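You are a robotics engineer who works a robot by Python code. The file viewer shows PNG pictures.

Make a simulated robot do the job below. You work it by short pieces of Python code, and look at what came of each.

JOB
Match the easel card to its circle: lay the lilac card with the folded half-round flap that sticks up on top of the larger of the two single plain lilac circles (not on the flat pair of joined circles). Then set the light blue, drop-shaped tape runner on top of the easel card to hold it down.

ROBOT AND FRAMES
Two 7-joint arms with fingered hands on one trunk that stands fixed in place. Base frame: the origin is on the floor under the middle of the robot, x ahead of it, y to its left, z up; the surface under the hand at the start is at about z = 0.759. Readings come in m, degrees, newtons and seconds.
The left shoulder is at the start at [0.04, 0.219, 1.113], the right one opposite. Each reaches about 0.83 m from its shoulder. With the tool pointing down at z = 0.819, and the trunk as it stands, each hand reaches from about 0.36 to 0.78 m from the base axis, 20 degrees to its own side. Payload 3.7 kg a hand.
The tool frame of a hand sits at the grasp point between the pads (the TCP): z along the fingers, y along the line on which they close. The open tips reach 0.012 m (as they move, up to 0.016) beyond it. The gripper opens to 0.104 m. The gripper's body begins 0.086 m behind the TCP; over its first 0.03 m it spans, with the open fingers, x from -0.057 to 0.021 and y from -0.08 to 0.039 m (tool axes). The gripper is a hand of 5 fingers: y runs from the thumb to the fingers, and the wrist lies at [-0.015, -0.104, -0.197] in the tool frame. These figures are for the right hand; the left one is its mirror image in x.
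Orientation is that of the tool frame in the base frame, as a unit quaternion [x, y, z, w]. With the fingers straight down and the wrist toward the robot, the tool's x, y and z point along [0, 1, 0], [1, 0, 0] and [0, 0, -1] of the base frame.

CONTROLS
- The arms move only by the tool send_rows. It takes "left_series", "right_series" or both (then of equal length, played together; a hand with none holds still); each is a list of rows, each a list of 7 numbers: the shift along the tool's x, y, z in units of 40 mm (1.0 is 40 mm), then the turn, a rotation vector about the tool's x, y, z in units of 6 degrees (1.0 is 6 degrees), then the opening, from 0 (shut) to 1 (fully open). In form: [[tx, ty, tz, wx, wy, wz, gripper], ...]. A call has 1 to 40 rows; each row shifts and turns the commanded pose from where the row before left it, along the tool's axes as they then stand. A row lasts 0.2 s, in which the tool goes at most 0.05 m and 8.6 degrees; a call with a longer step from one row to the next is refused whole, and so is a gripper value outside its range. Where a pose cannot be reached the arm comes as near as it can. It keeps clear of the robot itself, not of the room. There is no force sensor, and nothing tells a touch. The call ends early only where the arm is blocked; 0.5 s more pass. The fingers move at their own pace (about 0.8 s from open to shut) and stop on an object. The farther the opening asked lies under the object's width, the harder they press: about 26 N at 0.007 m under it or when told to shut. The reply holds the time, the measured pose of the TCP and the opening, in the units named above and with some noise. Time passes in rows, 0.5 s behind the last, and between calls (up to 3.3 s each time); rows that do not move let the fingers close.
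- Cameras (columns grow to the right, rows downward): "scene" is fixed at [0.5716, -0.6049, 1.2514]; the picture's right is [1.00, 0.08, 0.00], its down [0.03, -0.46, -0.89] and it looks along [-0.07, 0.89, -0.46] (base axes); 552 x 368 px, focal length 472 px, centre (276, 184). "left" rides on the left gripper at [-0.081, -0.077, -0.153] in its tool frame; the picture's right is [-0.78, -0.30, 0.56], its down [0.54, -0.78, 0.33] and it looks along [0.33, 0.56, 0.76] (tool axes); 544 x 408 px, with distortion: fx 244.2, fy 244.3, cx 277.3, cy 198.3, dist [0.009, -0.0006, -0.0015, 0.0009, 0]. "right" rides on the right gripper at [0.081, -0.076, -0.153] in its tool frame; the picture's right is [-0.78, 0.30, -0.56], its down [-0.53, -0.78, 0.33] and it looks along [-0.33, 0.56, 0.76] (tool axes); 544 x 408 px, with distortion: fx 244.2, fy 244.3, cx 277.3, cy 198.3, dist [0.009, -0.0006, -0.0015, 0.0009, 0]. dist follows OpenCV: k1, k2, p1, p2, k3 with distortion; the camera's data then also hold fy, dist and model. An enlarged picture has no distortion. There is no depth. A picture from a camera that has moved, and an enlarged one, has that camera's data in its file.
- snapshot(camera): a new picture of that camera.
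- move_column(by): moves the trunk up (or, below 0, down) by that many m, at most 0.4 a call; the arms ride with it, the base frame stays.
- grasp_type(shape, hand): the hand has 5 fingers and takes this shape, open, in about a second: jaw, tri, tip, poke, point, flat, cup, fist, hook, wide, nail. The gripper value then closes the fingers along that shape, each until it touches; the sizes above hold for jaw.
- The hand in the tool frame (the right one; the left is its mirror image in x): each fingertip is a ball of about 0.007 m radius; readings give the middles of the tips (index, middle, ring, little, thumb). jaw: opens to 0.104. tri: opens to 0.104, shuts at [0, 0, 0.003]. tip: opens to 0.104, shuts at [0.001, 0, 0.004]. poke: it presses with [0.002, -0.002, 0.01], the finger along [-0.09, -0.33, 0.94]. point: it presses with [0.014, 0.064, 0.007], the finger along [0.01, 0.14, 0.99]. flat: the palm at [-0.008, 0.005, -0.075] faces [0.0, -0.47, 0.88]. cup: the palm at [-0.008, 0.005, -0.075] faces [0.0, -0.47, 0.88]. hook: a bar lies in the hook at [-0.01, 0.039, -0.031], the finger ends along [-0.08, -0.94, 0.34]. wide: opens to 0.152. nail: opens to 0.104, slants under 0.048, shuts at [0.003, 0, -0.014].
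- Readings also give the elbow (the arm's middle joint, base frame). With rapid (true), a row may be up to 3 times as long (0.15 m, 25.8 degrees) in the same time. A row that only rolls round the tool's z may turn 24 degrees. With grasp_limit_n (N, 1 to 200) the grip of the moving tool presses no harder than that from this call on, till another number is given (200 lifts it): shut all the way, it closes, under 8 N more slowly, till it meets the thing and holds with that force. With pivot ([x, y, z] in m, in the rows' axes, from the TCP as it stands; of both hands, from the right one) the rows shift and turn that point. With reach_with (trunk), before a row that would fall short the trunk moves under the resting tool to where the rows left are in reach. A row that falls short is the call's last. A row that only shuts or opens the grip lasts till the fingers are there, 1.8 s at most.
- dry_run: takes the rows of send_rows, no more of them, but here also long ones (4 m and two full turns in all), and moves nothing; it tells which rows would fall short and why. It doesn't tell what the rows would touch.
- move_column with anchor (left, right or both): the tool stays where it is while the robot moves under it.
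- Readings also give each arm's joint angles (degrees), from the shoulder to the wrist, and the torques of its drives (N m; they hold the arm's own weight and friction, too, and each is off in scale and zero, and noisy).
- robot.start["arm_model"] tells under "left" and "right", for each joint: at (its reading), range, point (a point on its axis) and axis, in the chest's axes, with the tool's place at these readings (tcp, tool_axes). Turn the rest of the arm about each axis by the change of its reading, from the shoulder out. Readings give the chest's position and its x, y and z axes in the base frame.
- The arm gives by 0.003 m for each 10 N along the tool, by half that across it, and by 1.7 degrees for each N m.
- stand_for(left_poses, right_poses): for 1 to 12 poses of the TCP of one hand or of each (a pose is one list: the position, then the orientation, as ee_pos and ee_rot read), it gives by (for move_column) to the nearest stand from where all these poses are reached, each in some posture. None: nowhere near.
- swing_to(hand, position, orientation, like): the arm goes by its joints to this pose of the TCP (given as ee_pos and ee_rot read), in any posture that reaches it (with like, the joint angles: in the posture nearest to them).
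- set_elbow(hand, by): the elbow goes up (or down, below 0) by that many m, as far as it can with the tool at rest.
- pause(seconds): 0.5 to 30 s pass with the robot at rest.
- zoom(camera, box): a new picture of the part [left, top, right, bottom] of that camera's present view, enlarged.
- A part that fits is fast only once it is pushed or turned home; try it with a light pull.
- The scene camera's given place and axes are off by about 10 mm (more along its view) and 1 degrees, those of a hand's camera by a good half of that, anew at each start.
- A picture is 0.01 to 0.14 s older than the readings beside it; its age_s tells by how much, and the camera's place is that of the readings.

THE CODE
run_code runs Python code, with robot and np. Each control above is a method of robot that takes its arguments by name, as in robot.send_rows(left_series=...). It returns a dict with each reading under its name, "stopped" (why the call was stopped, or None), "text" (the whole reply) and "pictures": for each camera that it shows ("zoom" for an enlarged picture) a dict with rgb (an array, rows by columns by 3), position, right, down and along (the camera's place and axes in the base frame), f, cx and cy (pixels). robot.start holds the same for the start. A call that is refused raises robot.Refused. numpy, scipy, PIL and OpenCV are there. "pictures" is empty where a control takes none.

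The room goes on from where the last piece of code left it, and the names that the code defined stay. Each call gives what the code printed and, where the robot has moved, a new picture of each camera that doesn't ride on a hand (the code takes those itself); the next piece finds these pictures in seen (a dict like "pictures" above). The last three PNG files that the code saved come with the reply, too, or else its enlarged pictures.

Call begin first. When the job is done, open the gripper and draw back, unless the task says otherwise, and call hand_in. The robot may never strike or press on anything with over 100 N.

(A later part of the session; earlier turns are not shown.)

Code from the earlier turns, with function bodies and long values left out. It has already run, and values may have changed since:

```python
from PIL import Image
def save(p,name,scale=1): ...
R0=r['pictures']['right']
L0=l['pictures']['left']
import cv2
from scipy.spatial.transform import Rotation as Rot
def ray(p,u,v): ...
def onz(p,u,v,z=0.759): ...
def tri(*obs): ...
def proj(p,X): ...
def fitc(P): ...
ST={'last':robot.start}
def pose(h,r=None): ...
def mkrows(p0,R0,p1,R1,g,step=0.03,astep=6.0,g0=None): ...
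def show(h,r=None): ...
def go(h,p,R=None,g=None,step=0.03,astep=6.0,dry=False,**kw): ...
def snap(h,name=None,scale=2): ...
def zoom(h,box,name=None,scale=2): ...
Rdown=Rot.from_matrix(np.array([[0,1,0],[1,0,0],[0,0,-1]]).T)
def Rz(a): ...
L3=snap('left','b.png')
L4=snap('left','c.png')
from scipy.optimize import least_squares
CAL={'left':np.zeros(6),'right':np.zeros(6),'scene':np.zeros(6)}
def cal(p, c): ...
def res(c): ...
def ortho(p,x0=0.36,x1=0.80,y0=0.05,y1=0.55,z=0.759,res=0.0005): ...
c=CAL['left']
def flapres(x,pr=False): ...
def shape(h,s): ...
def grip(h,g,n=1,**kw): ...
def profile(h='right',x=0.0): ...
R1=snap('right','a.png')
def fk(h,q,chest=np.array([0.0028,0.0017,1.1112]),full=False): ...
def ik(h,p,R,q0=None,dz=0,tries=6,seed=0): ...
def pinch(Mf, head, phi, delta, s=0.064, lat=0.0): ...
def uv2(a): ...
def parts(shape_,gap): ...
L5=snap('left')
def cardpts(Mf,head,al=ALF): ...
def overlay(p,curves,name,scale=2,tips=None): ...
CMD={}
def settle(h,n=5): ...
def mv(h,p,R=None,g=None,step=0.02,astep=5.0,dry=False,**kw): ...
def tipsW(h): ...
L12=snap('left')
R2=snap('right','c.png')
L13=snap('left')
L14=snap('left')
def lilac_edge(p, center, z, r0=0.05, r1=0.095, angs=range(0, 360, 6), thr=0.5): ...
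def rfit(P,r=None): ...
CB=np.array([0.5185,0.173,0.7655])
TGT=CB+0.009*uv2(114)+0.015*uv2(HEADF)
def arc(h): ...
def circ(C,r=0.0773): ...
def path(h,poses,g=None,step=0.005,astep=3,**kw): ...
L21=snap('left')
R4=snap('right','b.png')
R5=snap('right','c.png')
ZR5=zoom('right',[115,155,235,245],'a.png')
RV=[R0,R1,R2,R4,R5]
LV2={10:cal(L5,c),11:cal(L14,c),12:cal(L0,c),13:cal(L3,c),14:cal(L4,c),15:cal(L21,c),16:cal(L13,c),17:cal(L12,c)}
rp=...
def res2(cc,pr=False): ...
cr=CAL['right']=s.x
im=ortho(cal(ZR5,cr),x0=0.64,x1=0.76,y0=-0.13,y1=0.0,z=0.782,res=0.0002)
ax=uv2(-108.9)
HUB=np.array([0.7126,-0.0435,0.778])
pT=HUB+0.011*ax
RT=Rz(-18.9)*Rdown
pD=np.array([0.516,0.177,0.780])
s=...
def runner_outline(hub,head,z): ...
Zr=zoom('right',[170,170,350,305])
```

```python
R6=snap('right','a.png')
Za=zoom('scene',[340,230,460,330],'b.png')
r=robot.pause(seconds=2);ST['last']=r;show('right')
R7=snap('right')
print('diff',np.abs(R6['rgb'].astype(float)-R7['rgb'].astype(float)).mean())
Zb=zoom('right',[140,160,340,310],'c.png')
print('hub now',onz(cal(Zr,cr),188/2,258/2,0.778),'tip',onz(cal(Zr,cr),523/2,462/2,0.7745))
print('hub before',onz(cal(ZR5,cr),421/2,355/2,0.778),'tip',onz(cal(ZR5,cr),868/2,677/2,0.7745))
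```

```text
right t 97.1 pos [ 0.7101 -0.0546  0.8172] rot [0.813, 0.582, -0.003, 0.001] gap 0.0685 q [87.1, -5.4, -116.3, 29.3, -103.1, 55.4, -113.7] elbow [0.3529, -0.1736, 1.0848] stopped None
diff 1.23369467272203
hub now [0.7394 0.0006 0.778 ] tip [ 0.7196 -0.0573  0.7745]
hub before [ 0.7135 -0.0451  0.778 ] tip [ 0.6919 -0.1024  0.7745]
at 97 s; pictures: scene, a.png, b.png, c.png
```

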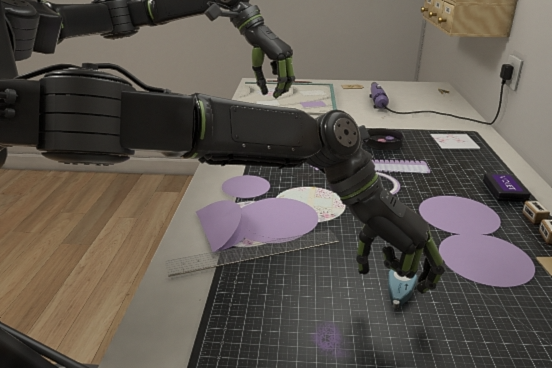

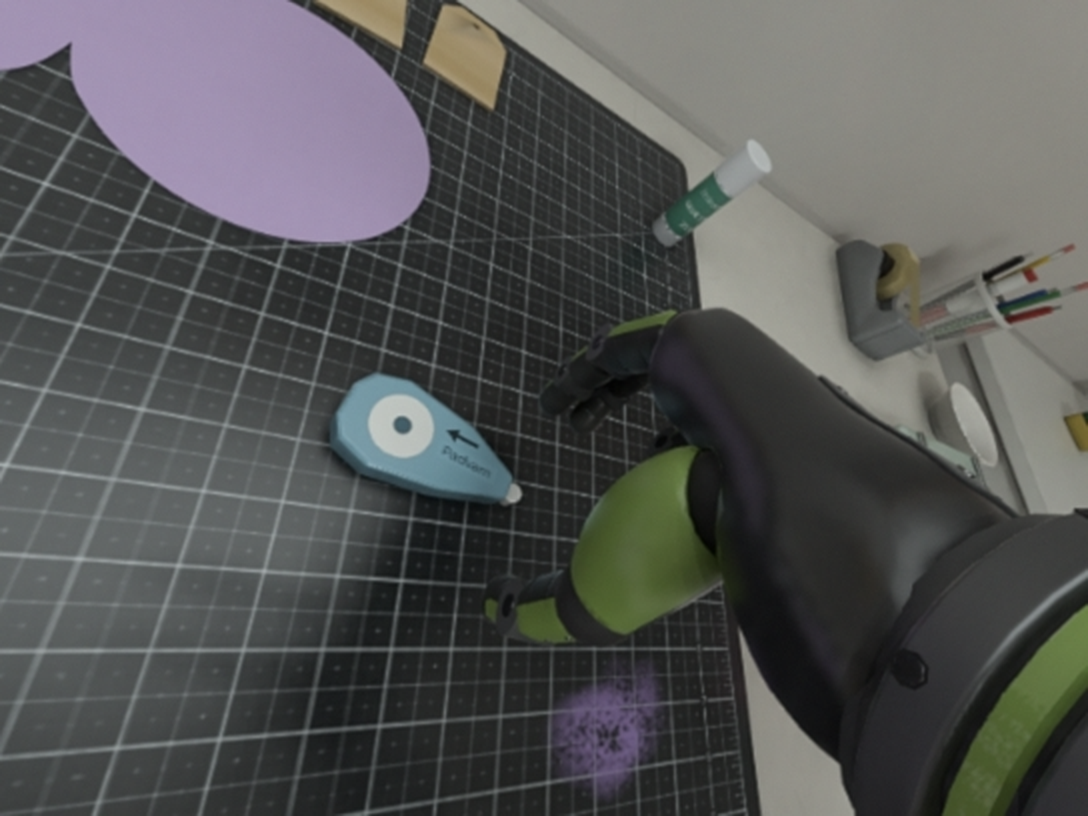

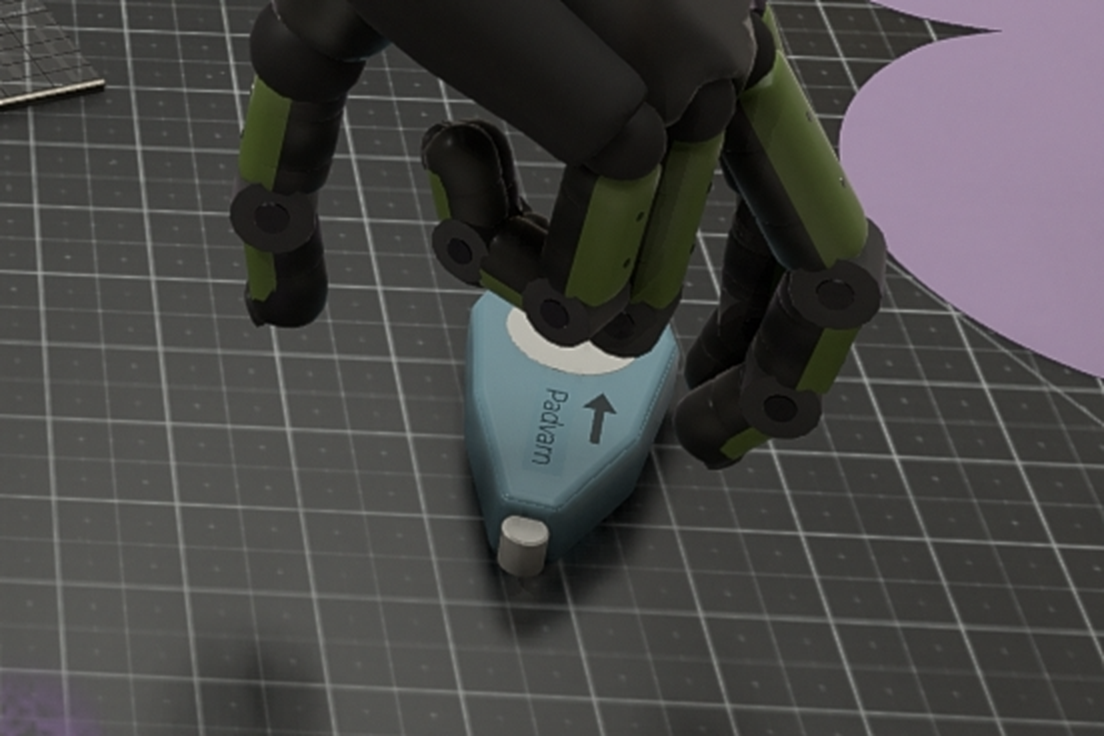

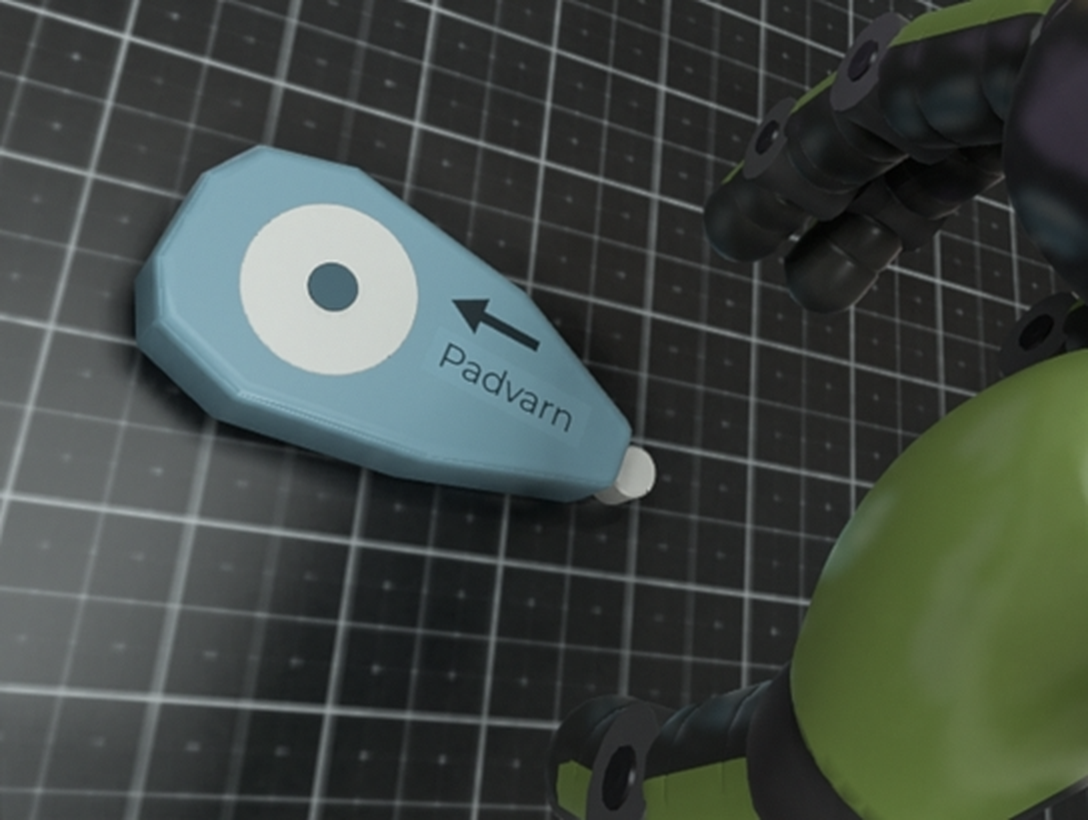

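```python
tw=np.array(ST['last']['right_fingertips']);pr_,Rr_=pose('right');TW=pr_+Rr_.apply(tw)
tipobs=[(0,(742/2,220/2)),(1,(827/2,270/2))]
print([proj(cal(Zb,cr),TW[i])*2 for i in (0,1,4)],[proj(Zb,TW[i])*2 for i in (0,1,4)])
def res3(cc):
    q=cal(Zb,cc)
    return np.r_[res2(cc),np.concatenate([(proj(q,TW[i])-np.array(o))/2.7 for i,o in tipobs])]
s=least_squares(res3,cr,x_scale=0.01,loss='soft_l1');print(s.x,np.std(s.fun),s.fun[-4:]);cr=CAL['right']=s.x;res2(cr,True)
q=cal(Zb,cr);HUB=onz(q,333/2,286/2,0.778);TIP=onz(q,636/2,471/2,0.7745);print(HUB,TIP)
print('mat check',ST['last']['trunk travel left (down, up)'],ST['last']['chest position'])
hd=np.degrees(np.arctan2(*(TIP-HUB)[[1,0]]));print(hd)
ax=uv2(hd);pT=HUB+0.011*ax;pT[2]=0.7745
for dz in (0,-0.08,-0.15):
  for ty,tx in ((0,0),(10,0),(15,0),(10,4),(15,4)):
    RT=Rz(hd+90)*Rdown*Rot.from_euler('y',ty,degrees=True)*Rot.from_euler('x',-tx,degrees=True)
    s=ik('right',pT,RT,q0=ST['last']['right_joint angles'],dz=dz,tries=1)[0];print(dz,ty,tx,RT.apply([0,0,1]).round(2),round(s[1],1),s[2].round(0))
```

```text
[array([774.3167, 231.1739]), array([854.2104, 281.577 ]), array([661.1851, 773.4256])] [array([786.8051, 206.744 ]), array([868.7371, 260.481 ]), array([664.1303, 764.3318])]
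[ 0.0008  0.0006  0.0127  0.0039 -0.0024 -0.0073] 0.8818469924503796 [3.5486 0.4271 2.7437 0.5251]
hub [ 0.7129 -0.0448  0.7772] [0.001, 0.0015, 0.0019, 0.0009, 0.0019, 0.0012, 0.0013, 0.0009, 0.0014]
tip [ 0.6925 -0.1043  0.7706] [0.001, 0.0011, 0.0012, 0.0013, 0.0009, 0.0011]
rul [0.646  0.1092 0.7654] [0.0008, 0.0008, 0.0024, 0.0004, 0.0028, 0.0005, 0.0012, 0.0017, 0.0016]
tag [ 0.9852 -0.0313  0.7608] [0.0013, 0.0063, 0.0028, 0.0026]
stain [ 0.6179 -0.1273  0.7561] [0.0009, 0.0005, 0.0004, 0.0011, 0.0016, 0.0015]
glue [ 0.9585 -0.1949  0.8536] [0.0018, 0.0004, 0.001, 0.0007]
[ 0.7386 -0.0018  0.778 ] [ 0.7184 -0.0601  0.7745]
mat check [-0.35, 0.121] [0.0026, 0.0023, 1.11]
-109.06698161968473
0 0 0 [ 0.  0. -1.] 25.8 [  77.  -17. -111.    8. -109.   46. -119.]
0 10 0 [ 0.06  0.16 -0.98] 12.6 [  76.  -14. -107.    8. -105.   41. -120.]
0 15 0 [ 0.08  0.24 -0.97] 6.5 [  76.  -13. -107.    8. -100.   38. -121.]
0 10 4 [ 0.12  0.14 -0.98] 7.1 [  76.  -15. -111.    8. -107.   40. -115.]
0 15 4 [ 0.15  0.22 -0.96] 0.9 [  75.  -14. -103.    8. -111.   37. -116.]
-0.08 0 0 [ 0.  0. -1.] 16.1 [  84.  -17. -100.    8. -112.   55. -125.]
-0.08 10 0 [ 0.06  0.16 -0.98] 2.4 [  84.  -15.  -98.    8. -107.   50. -126.]
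-0.08 15 0 [ 0.08  0.24 -0.97] 0.0 [  84.   -6.  -97.   23. -111.   49. -116.]
-0.08 10 4 [ 0.12  0.14 -0.98] 0.0 [  85.   -9. -100.   23. -116.   52. -112.]
-0.08 15 4 [ 0.15  0.22 -0.96] 0.0 [  85.   -3. -101.   33. -118.   49. -105.]
-0.15 0 0 [ 0.  0. -1.] 13.8 [  91.  -17.  -97.    8. -111.   61. -129.]
-0.15 10 0 [ 0.06  0.16 -0.98] 0.1 [  91.  -14.  -94.   11. -107.   58. -127.]
-0.15 15 0 [ 0.08  0.24 -0.97] 0.0 [  91.   -4.  -95.   28. -109.   56. -116.]
-0.15 10 4 [ 0.12  0.14 -0.98] 0.0 [  92.   -6.  -98.   28. -113.   58. -113.]
-0.15 15 4 [ 0.15  0.22 -0.96] 0.0 [  92.   -1.  -99.   37. -114.   55. -107.]
at 97 s; pictures: none, as the robot has not moved
```

```python
mv('right',CMD['right'][0]+[-0.01,0,0.03],step=0.01)
r=robot.move_column(by=-0.13,anchor='both');ST['last']=r;show('right');show('left');print(r['chest position'],r['stopped'])
CMD['right']=pose('right');CMD['left']=pose('left')
RT=Rz(hd+90)*Rdown*Rot.from_euler('y',8,degrees=True)*Rot.from_euler('x',-4,degrees=True)
pT[2]=0.773
mv('right',pT+[0,0,0.04],RT,step=0.01,astep=3)
Zr=zoom('right',[170,170,370,320]);overlay(cal(Zr,cr),[runner_outline(HUB,hd,0.777)],'a.png',tips=tipsW('right'))
mv('right',pT,RT,dry=True)
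```

```text
right t 98.3 pos [ 0.6977 -0.0553  0.8475] rot [0.814, 0.581, -0.003, 0.001] gap 0.0685 q [90.9, 0.1, -110.5, 41.0, -109.3, 60.9, -109.2] elbow [0.3581, -0.2021, 1.1064] stopped None
   err mm [-1.3369 -1.3931 -2.    ] deg 0.37
right t 101.0 pos [ 0.6984 -0.0543  0.8498] rot [0.813, 0.582, -0.003, 0.002] gap 0.0685 q [102.5, 0.4, -105.3, 40.1, -102.7, 71.0, -117.6] elbow [0.3471, -0.204, 1.0404] stopped None
left t 101.0 pos [0.4977 0.4211 0.9461] rot [0.844, 0.537, 0.002, 0.002] gap 0.0182 q [85.8, 69.6, -51.1, 84.6, 91.8, -87.9, -10.1] elbow [0.1643, 0.5128, 0.9792] stopped None
[0.0009, 0.0024, 0.9772] None
right t 102.7 pos [ 0.7338 -0.012   0.8112] rot [0.813, 0.577, 0.078, -0.014] gap 0.0685 q [95.3, -7.7, -102.5, 25.7, -107.0, 59.7, -116.4] elbow [0.3504, -0.1556, 1.0008] stopped None
   err mm [-1.1926  0.1719 -1.8   ] deg 0.26
every row is in reach
right fingertips at the last pose, as now bent (base frame): [[0.777, -0.017, 0.771], [0.772, -0.033, 0.769], [0.714, -0.039, 0.822], [0.709, -0.05, 0.827], [0.696, 0.003, 0.766]]
at 103 s; pictures: scene, a.png
```

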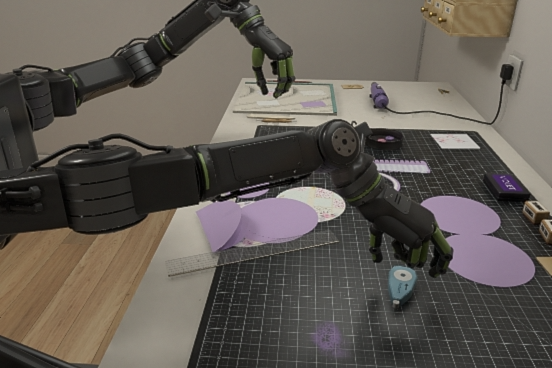

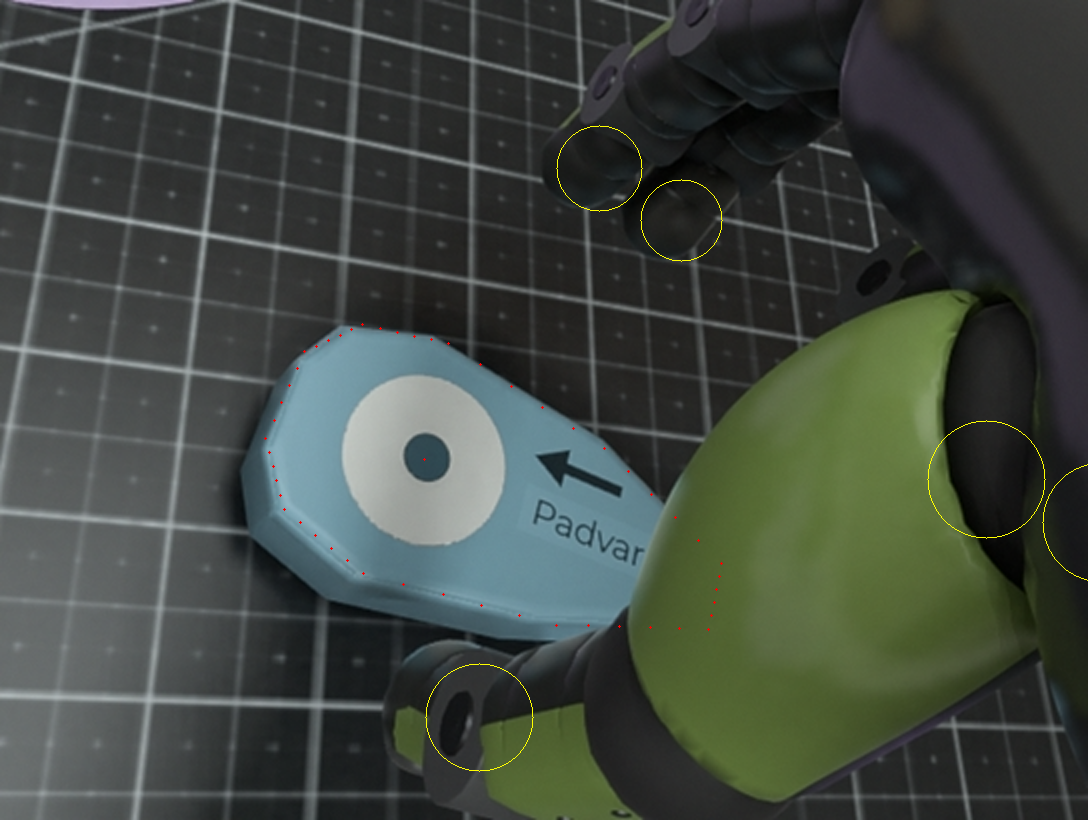

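```python
pT2=pT+0.002*ax+[0,0,0.0015]
mv('right',pT2,RT,step=0.005)
Zr=zoom('right',[170,170,370,320]);overlay(cal(Zr,cr),[runner_outline(HUB,hd,0.777)],'a.png',tips=tipsW('right'))
zoom('scene',[355,245,460,315],'b.png')
```

```text
right t 104.8 pos [ 0.7343 -0.0123  0.7758] rot [0.813, 0.577, 0.078, -0.014] gap 0.0681 q [92.1, -7.5, -103.9, 26.0, -108.5, 56.8, -114.3] elbow [0.3523, -0.1589, 0.9794] stopped None
   err mm [-0.0392  1.7622  1.3   ] deg 0.26
at 105 s; pictures: scene, a.png, b.png
```

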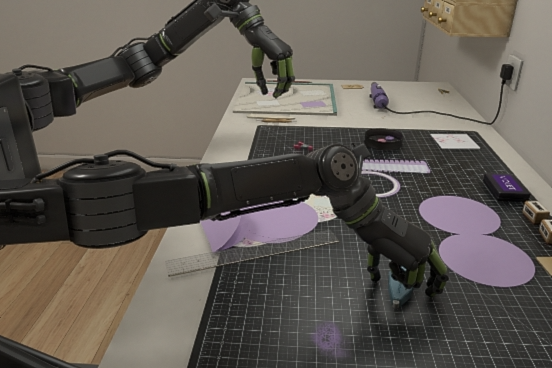

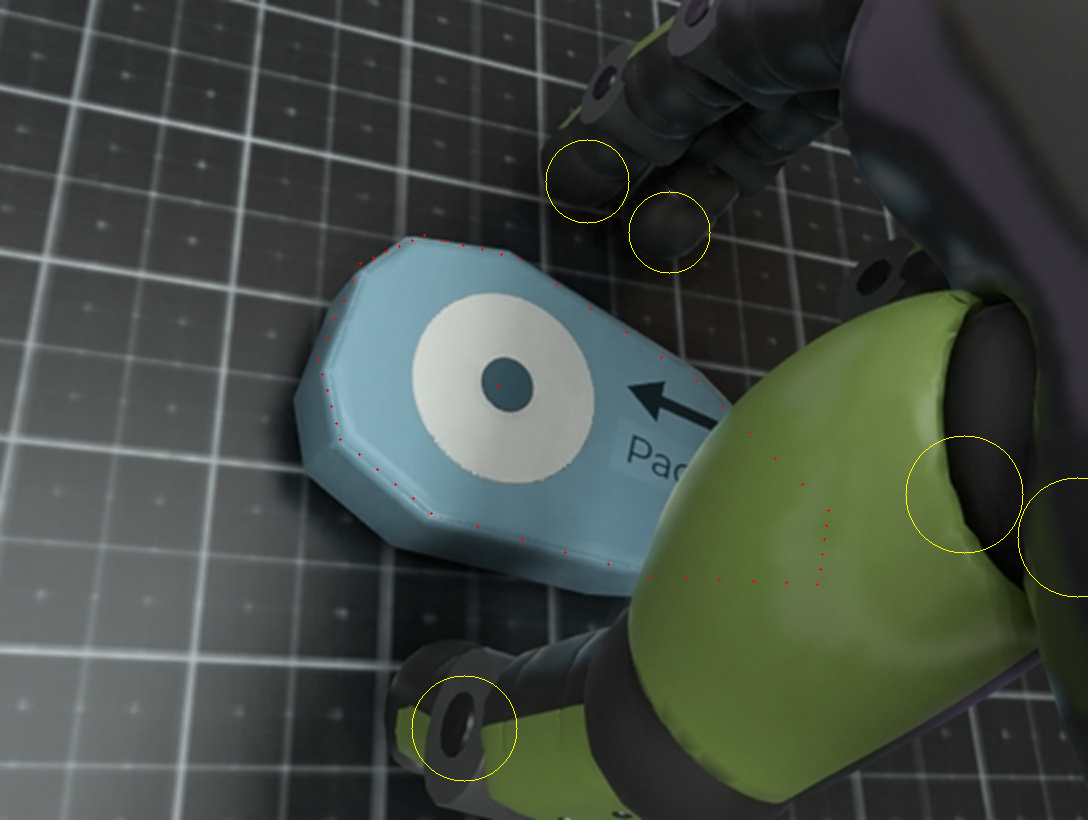

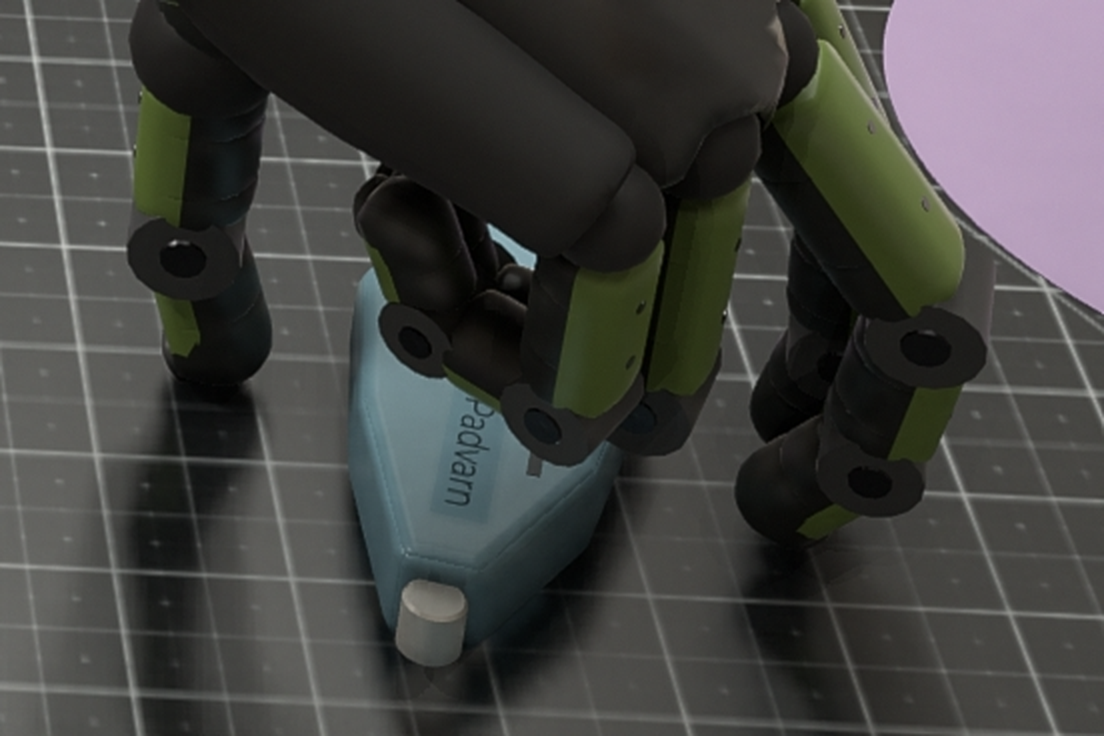

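```python
pT3=pT2+[0,0,0.001]-0.002*uv2(hd+90)
mv('right',pT3,RT,step=0.003)
grip('right',0.45,grasp_limit_n=10);grip('right',0.0,n=2,grasp_limit_n=10)
ZG=zoom('right',[170,170,370,320],'a.png')
mv('right',pT3+[0,0,0.03],RT,step=0.005)
ZG2=zoom('right',[170,170,370,320],'b.png')
zoom('scene',[355,235,460,305],'c.png')
```

```text
right t 105.4 pos [ 0.7345 -0.0127  0.7765] rot [0.812, 0.578, 0.078, -0.015] gap 0.0676 q [92.4, -6.8, -104.1, 27.6, -108.8, 57.1, -113.2] elbow [0.3545, -0.1612, 0.9827] stopped None
   err mm [2.0511 0.7089 1.    ] deg 0.42
grip 0.45 gap 0.0438 [[0.0082, 0.0281, 0.004], [-0.0083, 0.0278, 0.003], [-0.0254, -0.0069, -0.0563], [-0.0353, -0.0079, -0.0633], [0.0001, -0.0275, 0.0019]] None
grip 0.0 gap 0.0373 [[0.0084, 0.0264, 0.0031], [-0.0088, 0.024, 0.0039], [-0.0252, -0.0068, -0.0583], [-0.0362, -0.0066, -0.0646], [0.0002, -0.026, 0.0028]] None
right t 109.7 pos [ 0.734  -0.012   0.8031] rot [0.813, 0.577, 0.078, -0.013] gap 0.0366 q [95.0, -6.6, -103.1, 28.1, -107.7, 59.3, -114.5] elbow [0.3497, -0.1618, 0.9953] stopped None
   err mm [ 1.5511  1.4089 -2.4   ] deg 0.17
at 110 s; pictures: scene, a.png, b.png, c.png
```

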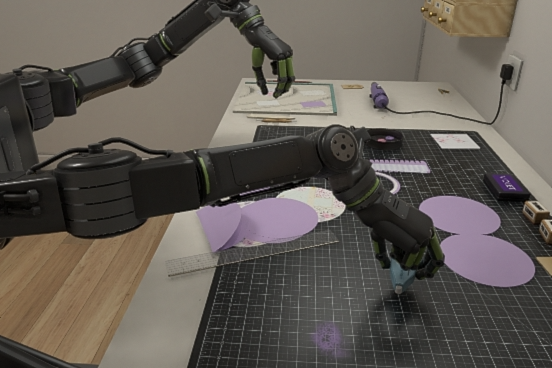

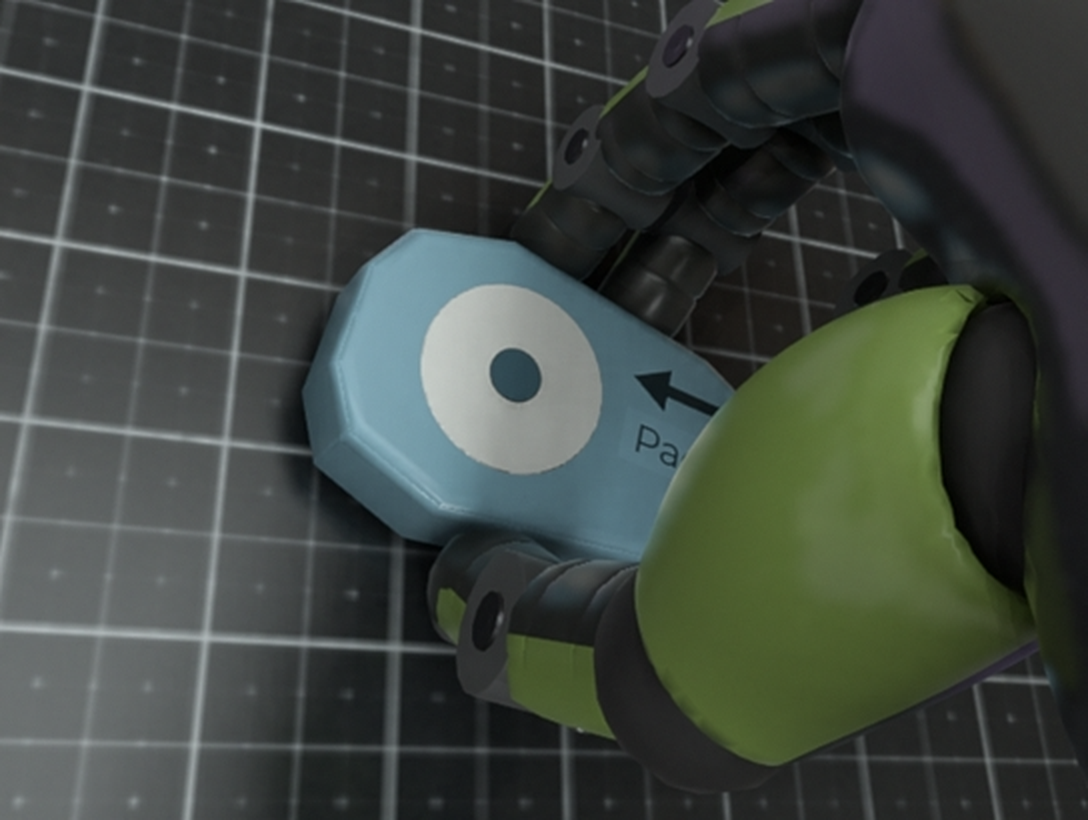

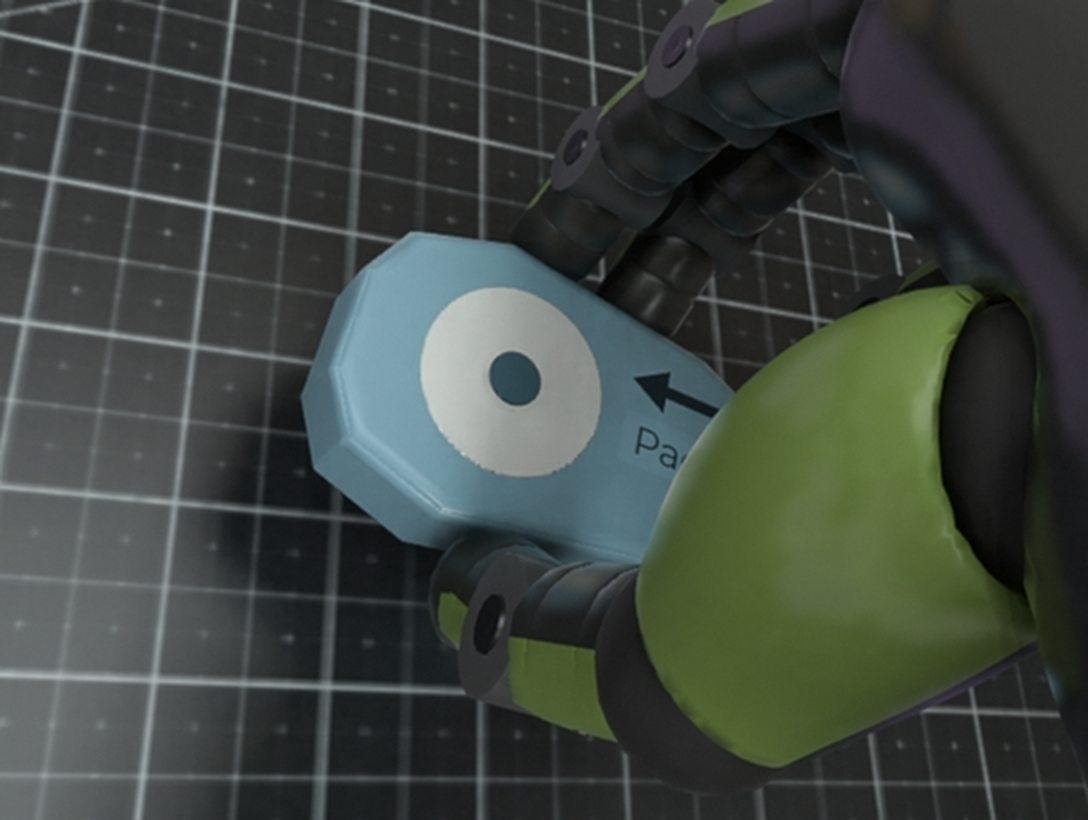

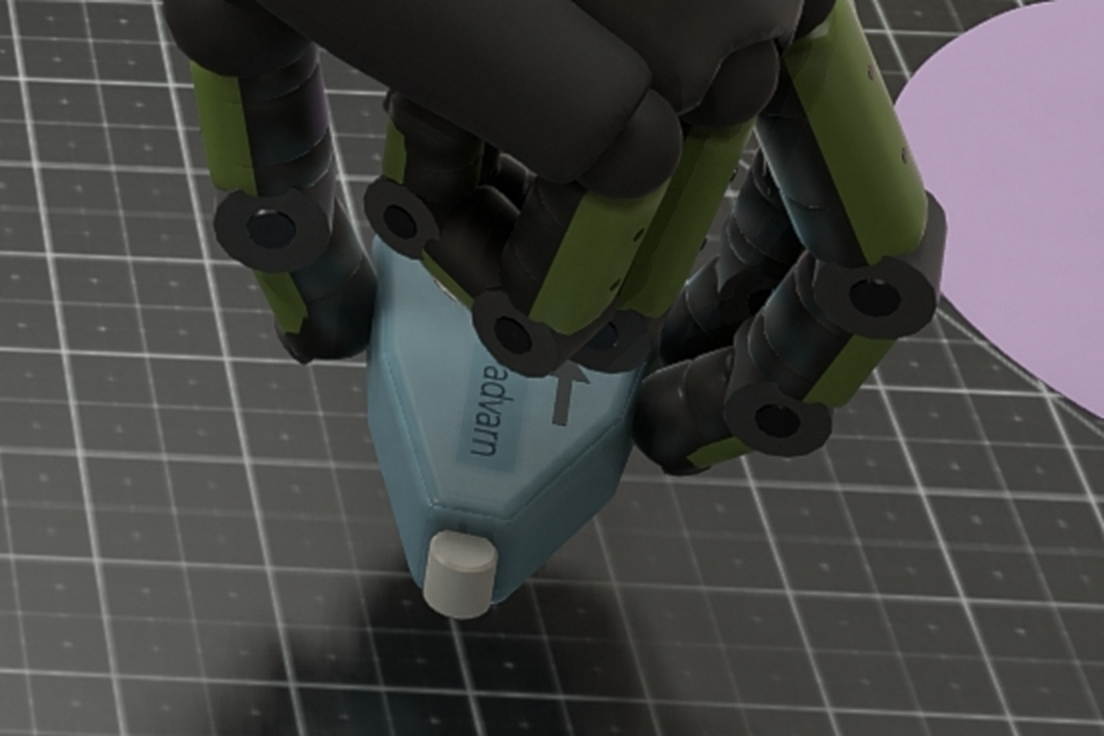

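```python
RD=Rz(17)*RT;pD=np.array([0.519,0.179,0.7785])
mv('right',pT3+[-0.02,0,0.085],RT,step=0.012)
mv('right',pD+[0.01,0,0.075],RD,dry=True,step=0.015)
mv('right',pD+[0.01,0,0.075],RD,step=0.015)
R8=snap('right');overlay(cal(R8,cr),[circ(TGT),circ(CB),circ([pD[0],pD[1],0.765],0.004)],'a.png')
L23=snap('left','b.png')
mv('right',pD,RD,dry=True)
```

```text
right t 111.2 pos [ 0.7129 -0.0148  0.8602] rot [0.813, 0.577, 0.078, -0.013] gap 0.0366 q [101.4, -1.0, -99.7, 40.2, -108.9, 66.7, -110.9] elbow [0.3521, -0.194, 1.0291] stopped None
   err mm [ 0.4511 -1.3911 -0.3   ] deg 0.17
every row is in reach
right fingertips at the last pose, as now bent (base frame): [[0.555, 0.186, 0.852], [0.553, 0.17, 0.849], [0.519, 0.145, 0.914], [0.518, 0.133, 0.917], [0.504, 0.181, 0.848]]
right t 115.3 pos [0.5287 0.1789 0.8534] rot [0.72, 0.689, 0.076, -0.022] gap 0.0366 q [102.1, -9.5, -92.9, 72.1, -118.1, 78.7, -88.9] elbow [0.3431, -0.1486, 1.0408] stopped None
   err mm [-0.3 -0.1 -0.1] deg 0.3
every row is in reach
right fingertips at the last pose, as now bent (base frame): [[0.545, 0.187, 0.777], [0.543, 0.17, 0.774], [0.509, 0.146, 0.839], [0.508, 0.133, 0.842], [0.494, 0.181, 0.773]]
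at 115 s; pictures: scene, a.png, b.png
```

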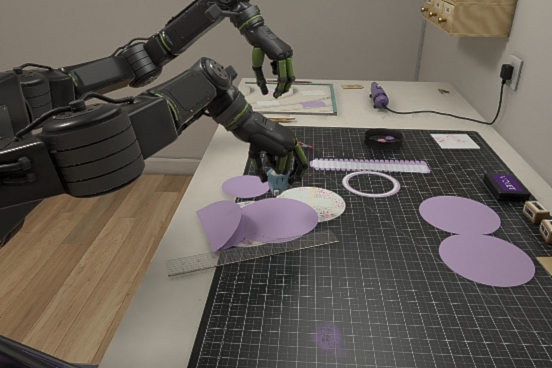

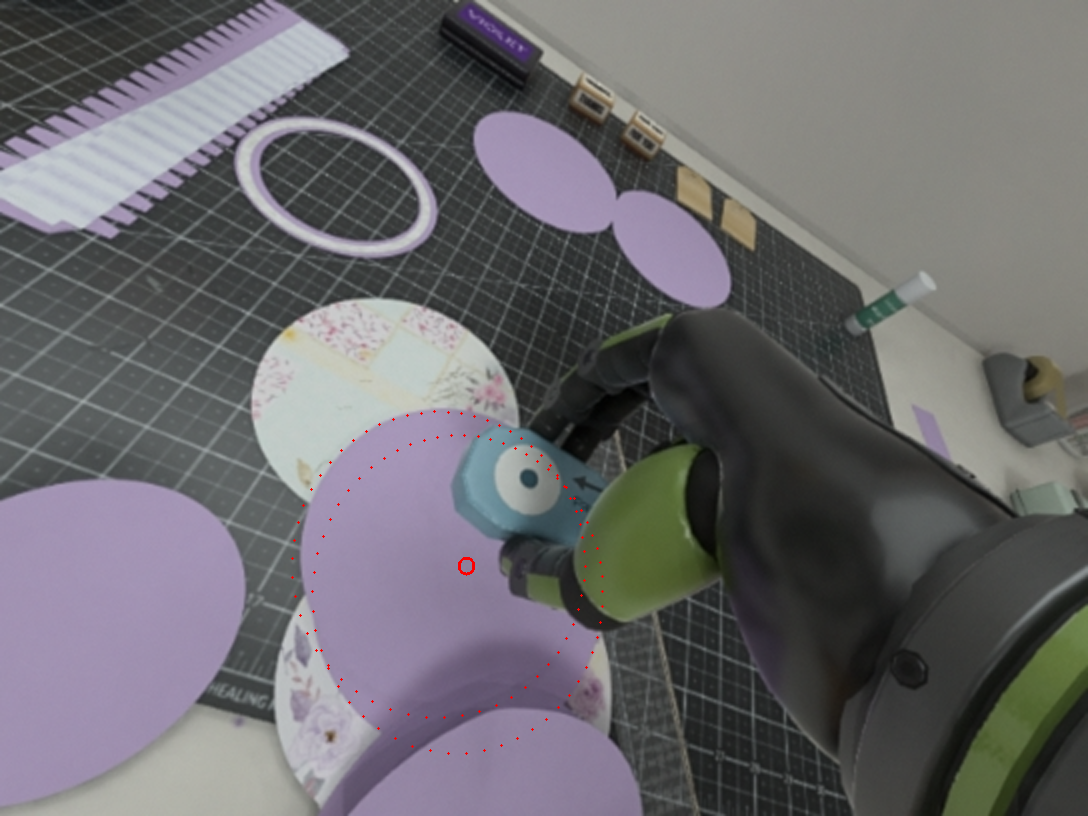

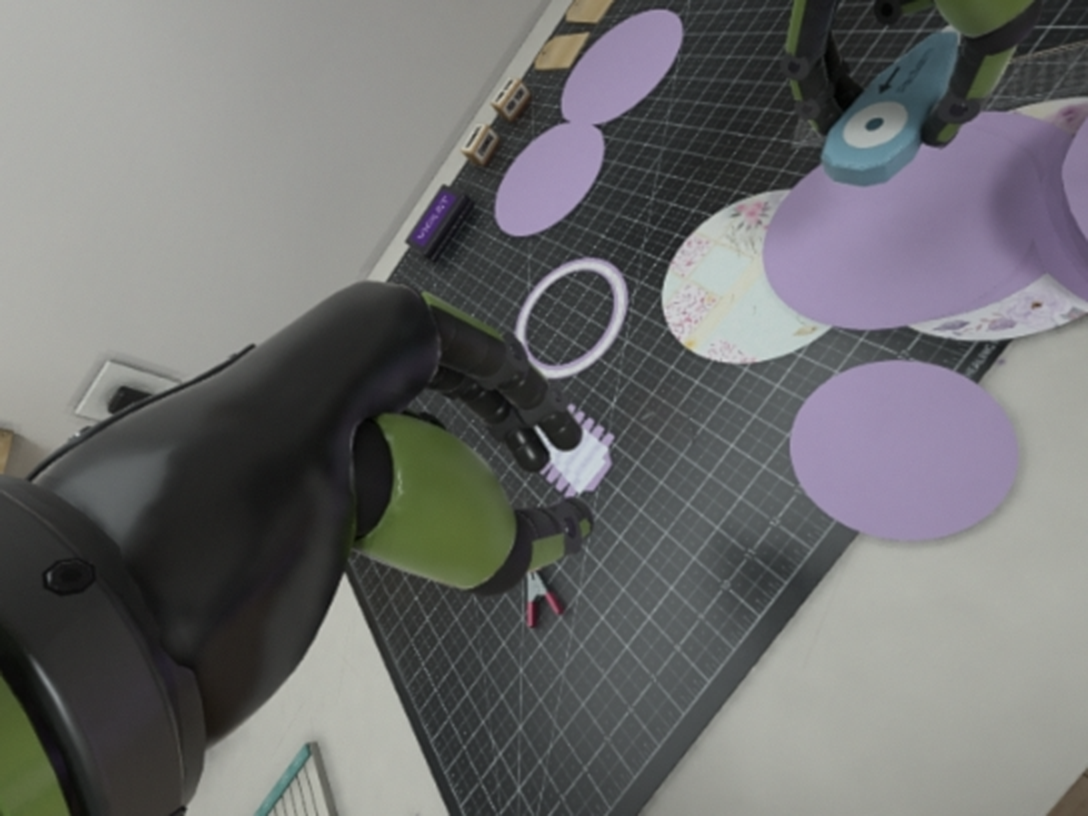

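```python
pD=np.array([0.519,0.182,0.7785])
mv('right',pD+[0,0,0.025],RD,step=0.01)
mv('right',pD+[0,0,0.004],RD,step=0.004)
zoom('scene',[230,175,330,242],'a.png')
uv=proj(cal(L23,c),[0.52,0.18,0.775]);print(uv)
zoom('left',[uv[0]-55,uv[1]-45,uv[0]+55,uv[1]+37],'b.png')
ZG3=zoom('right',[170,170,370,320],'c.png')
```

```text
right t 117.5 pos [0.5192 0.1829 0.8038] rot [0.72, 0.689, 0.077, -0.022] gap 0.0366 q [95.2, -9.7, -94.0, 74.8, -125.3, 78.8, -85.1] elbow [0.3486, -0.1454, 0.9993] stopped None
   err mm [0.2 0.9 0.3] deg 0.38
right t 119.0 pos [0.5185 0.1813 0.7814] rot [0.72, 0.689, 0.076, -0.023] gap 0.0366 q [92.6, -9.7, -94.8, 74.8, -127.9, 78.1, -84.3] elbow [0.3518, -0.1462, 0.9864] stopped None
   err mm [-0.5 -0.7 -1.1] deg 0.26
[455.4743 108.0977]
at 119 s; pictures: scene, a.png, b.png, c.png
```

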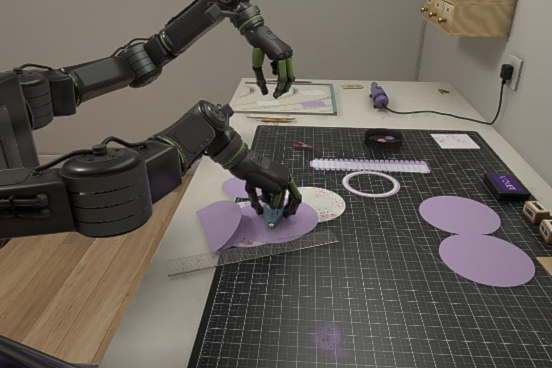

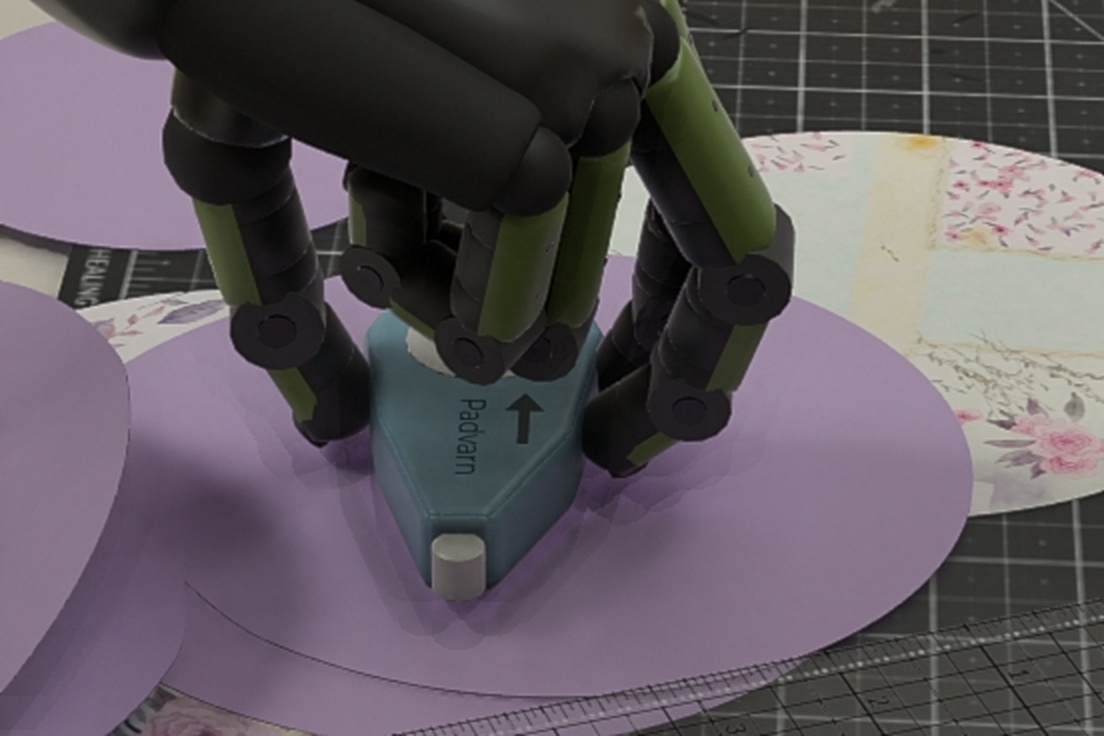

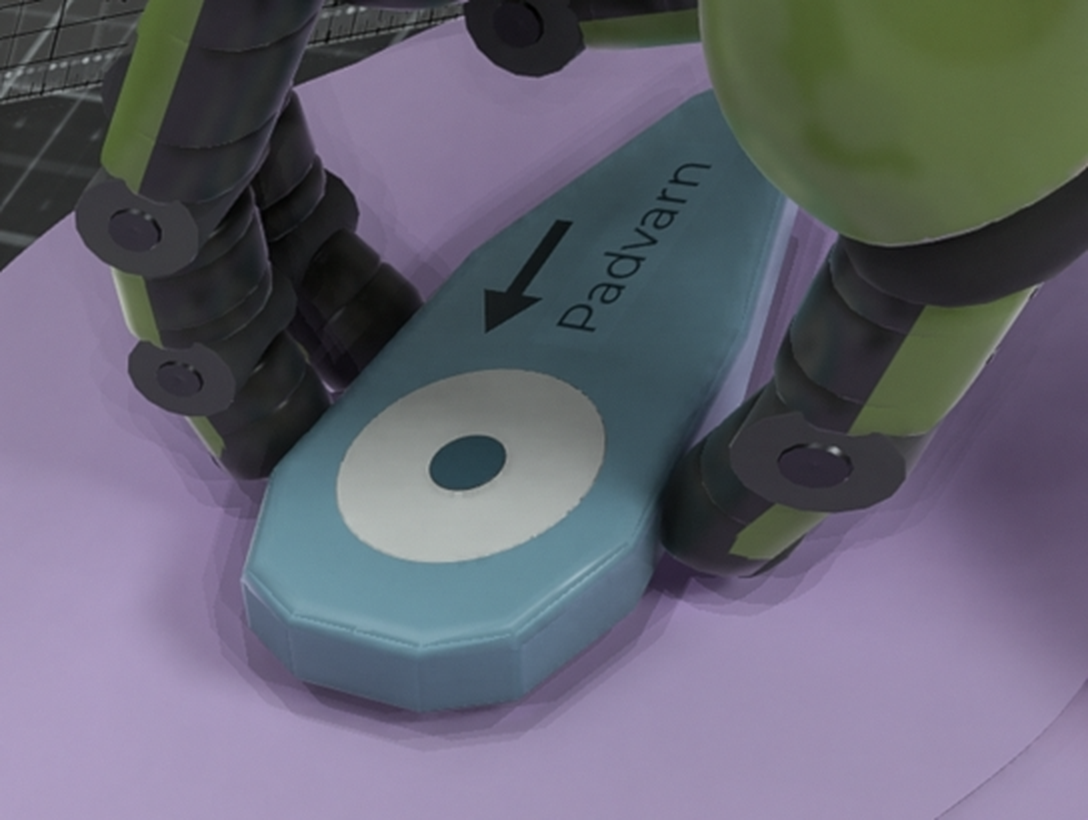

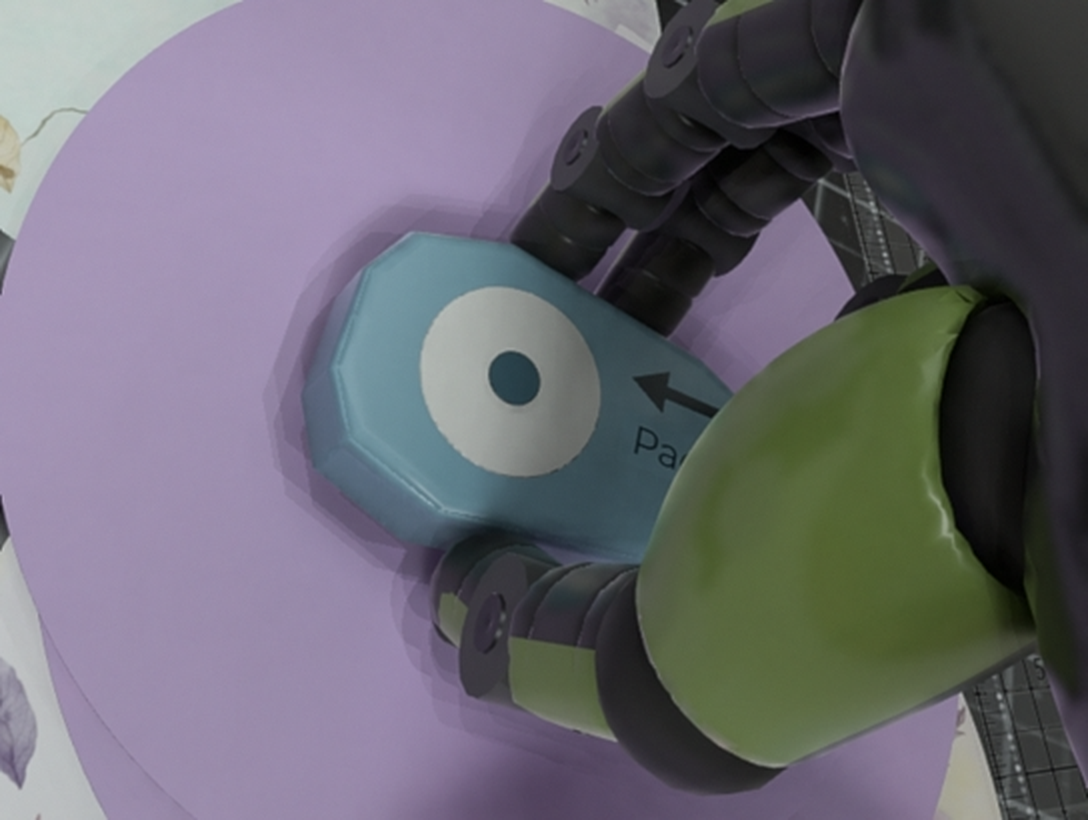

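```python
mv('right',pD+[0,0,0.0005],RD,step=0.002)
zoom('scene',[230,175,330,242],'a.png')
grip('right',0.42);
mv('right',pD+[0,0,0.003],RD,g=0.55,step=0.002)
zoom('scene',[230,175,330,242],'b.png')
mv('right',pD+[0,0,0.03],RD,step=0.006)
mv('right',pD+[0,0,0.11],RD,step=0.015)
zoom('scene',[185,160,335,260],'c.png')
```

```text
right t 119.7 pos [0.5194 0.1843 0.7771] rot [0.719, 0.69, 0.078, -0.022] gap 0.0366 q [92.3, -9.9, -95.1, 74.6, -128.1, 77.9, -84.1] elbow [0.3505, -0.1436, 0.9866] stopped None
   err mm [ 0.4  2.3 -1.9] deg 0.45
grip 0.42 gap 0.0439 [[0.0092, 0.0279, 0.0041], [-0.009, 0.0299, 0.0037], [-0.0251, -0.0056, -0.0613], [-0.0367, -0.0073, -0.0674], [0.0005, -0.0304, 0.0032]] None
right t 121.7 pos [0.5185 0.183  0.7796] rot [0.719, 0.69, 0.078, -0.022] gap 0.0563 q [92.6, -9.8, -94.9, 74.7, -127.9, 78.1, -84.2] elbow [0.3451, -0.1488, 0.9854] stopped None
   err mm [-0.5  1.  -1.9] deg 0.45
right t 123.0 pos [0.521  0.1819 0.8068] rot [0.719, 0.69, 0.078, -0.022] gap 0.0563 q [95.1, -9.6, -92.9, 74.6, -125.6, 79.5, -85.9] elbow [0.3463, -0.1468, 1.0048] stopped None
   err mm [ 2.  -0.1 -1.7] deg 0.45
right t 124.7 pos [0.5201 0.1835 0.8891] rot [0.719, 0.69, 0.078, -0.022] gap 0.0563 q [103.0, -10.1, -86.9, 71.5, -118.7, 83.8, -91.8] elbow [0.3402, -0.1442, 1.0464] stopped None
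   err mm [1.1 1.5 0.6] deg 0.45
at 125 s; pictures: scene, a.png, b.png, c.png
```

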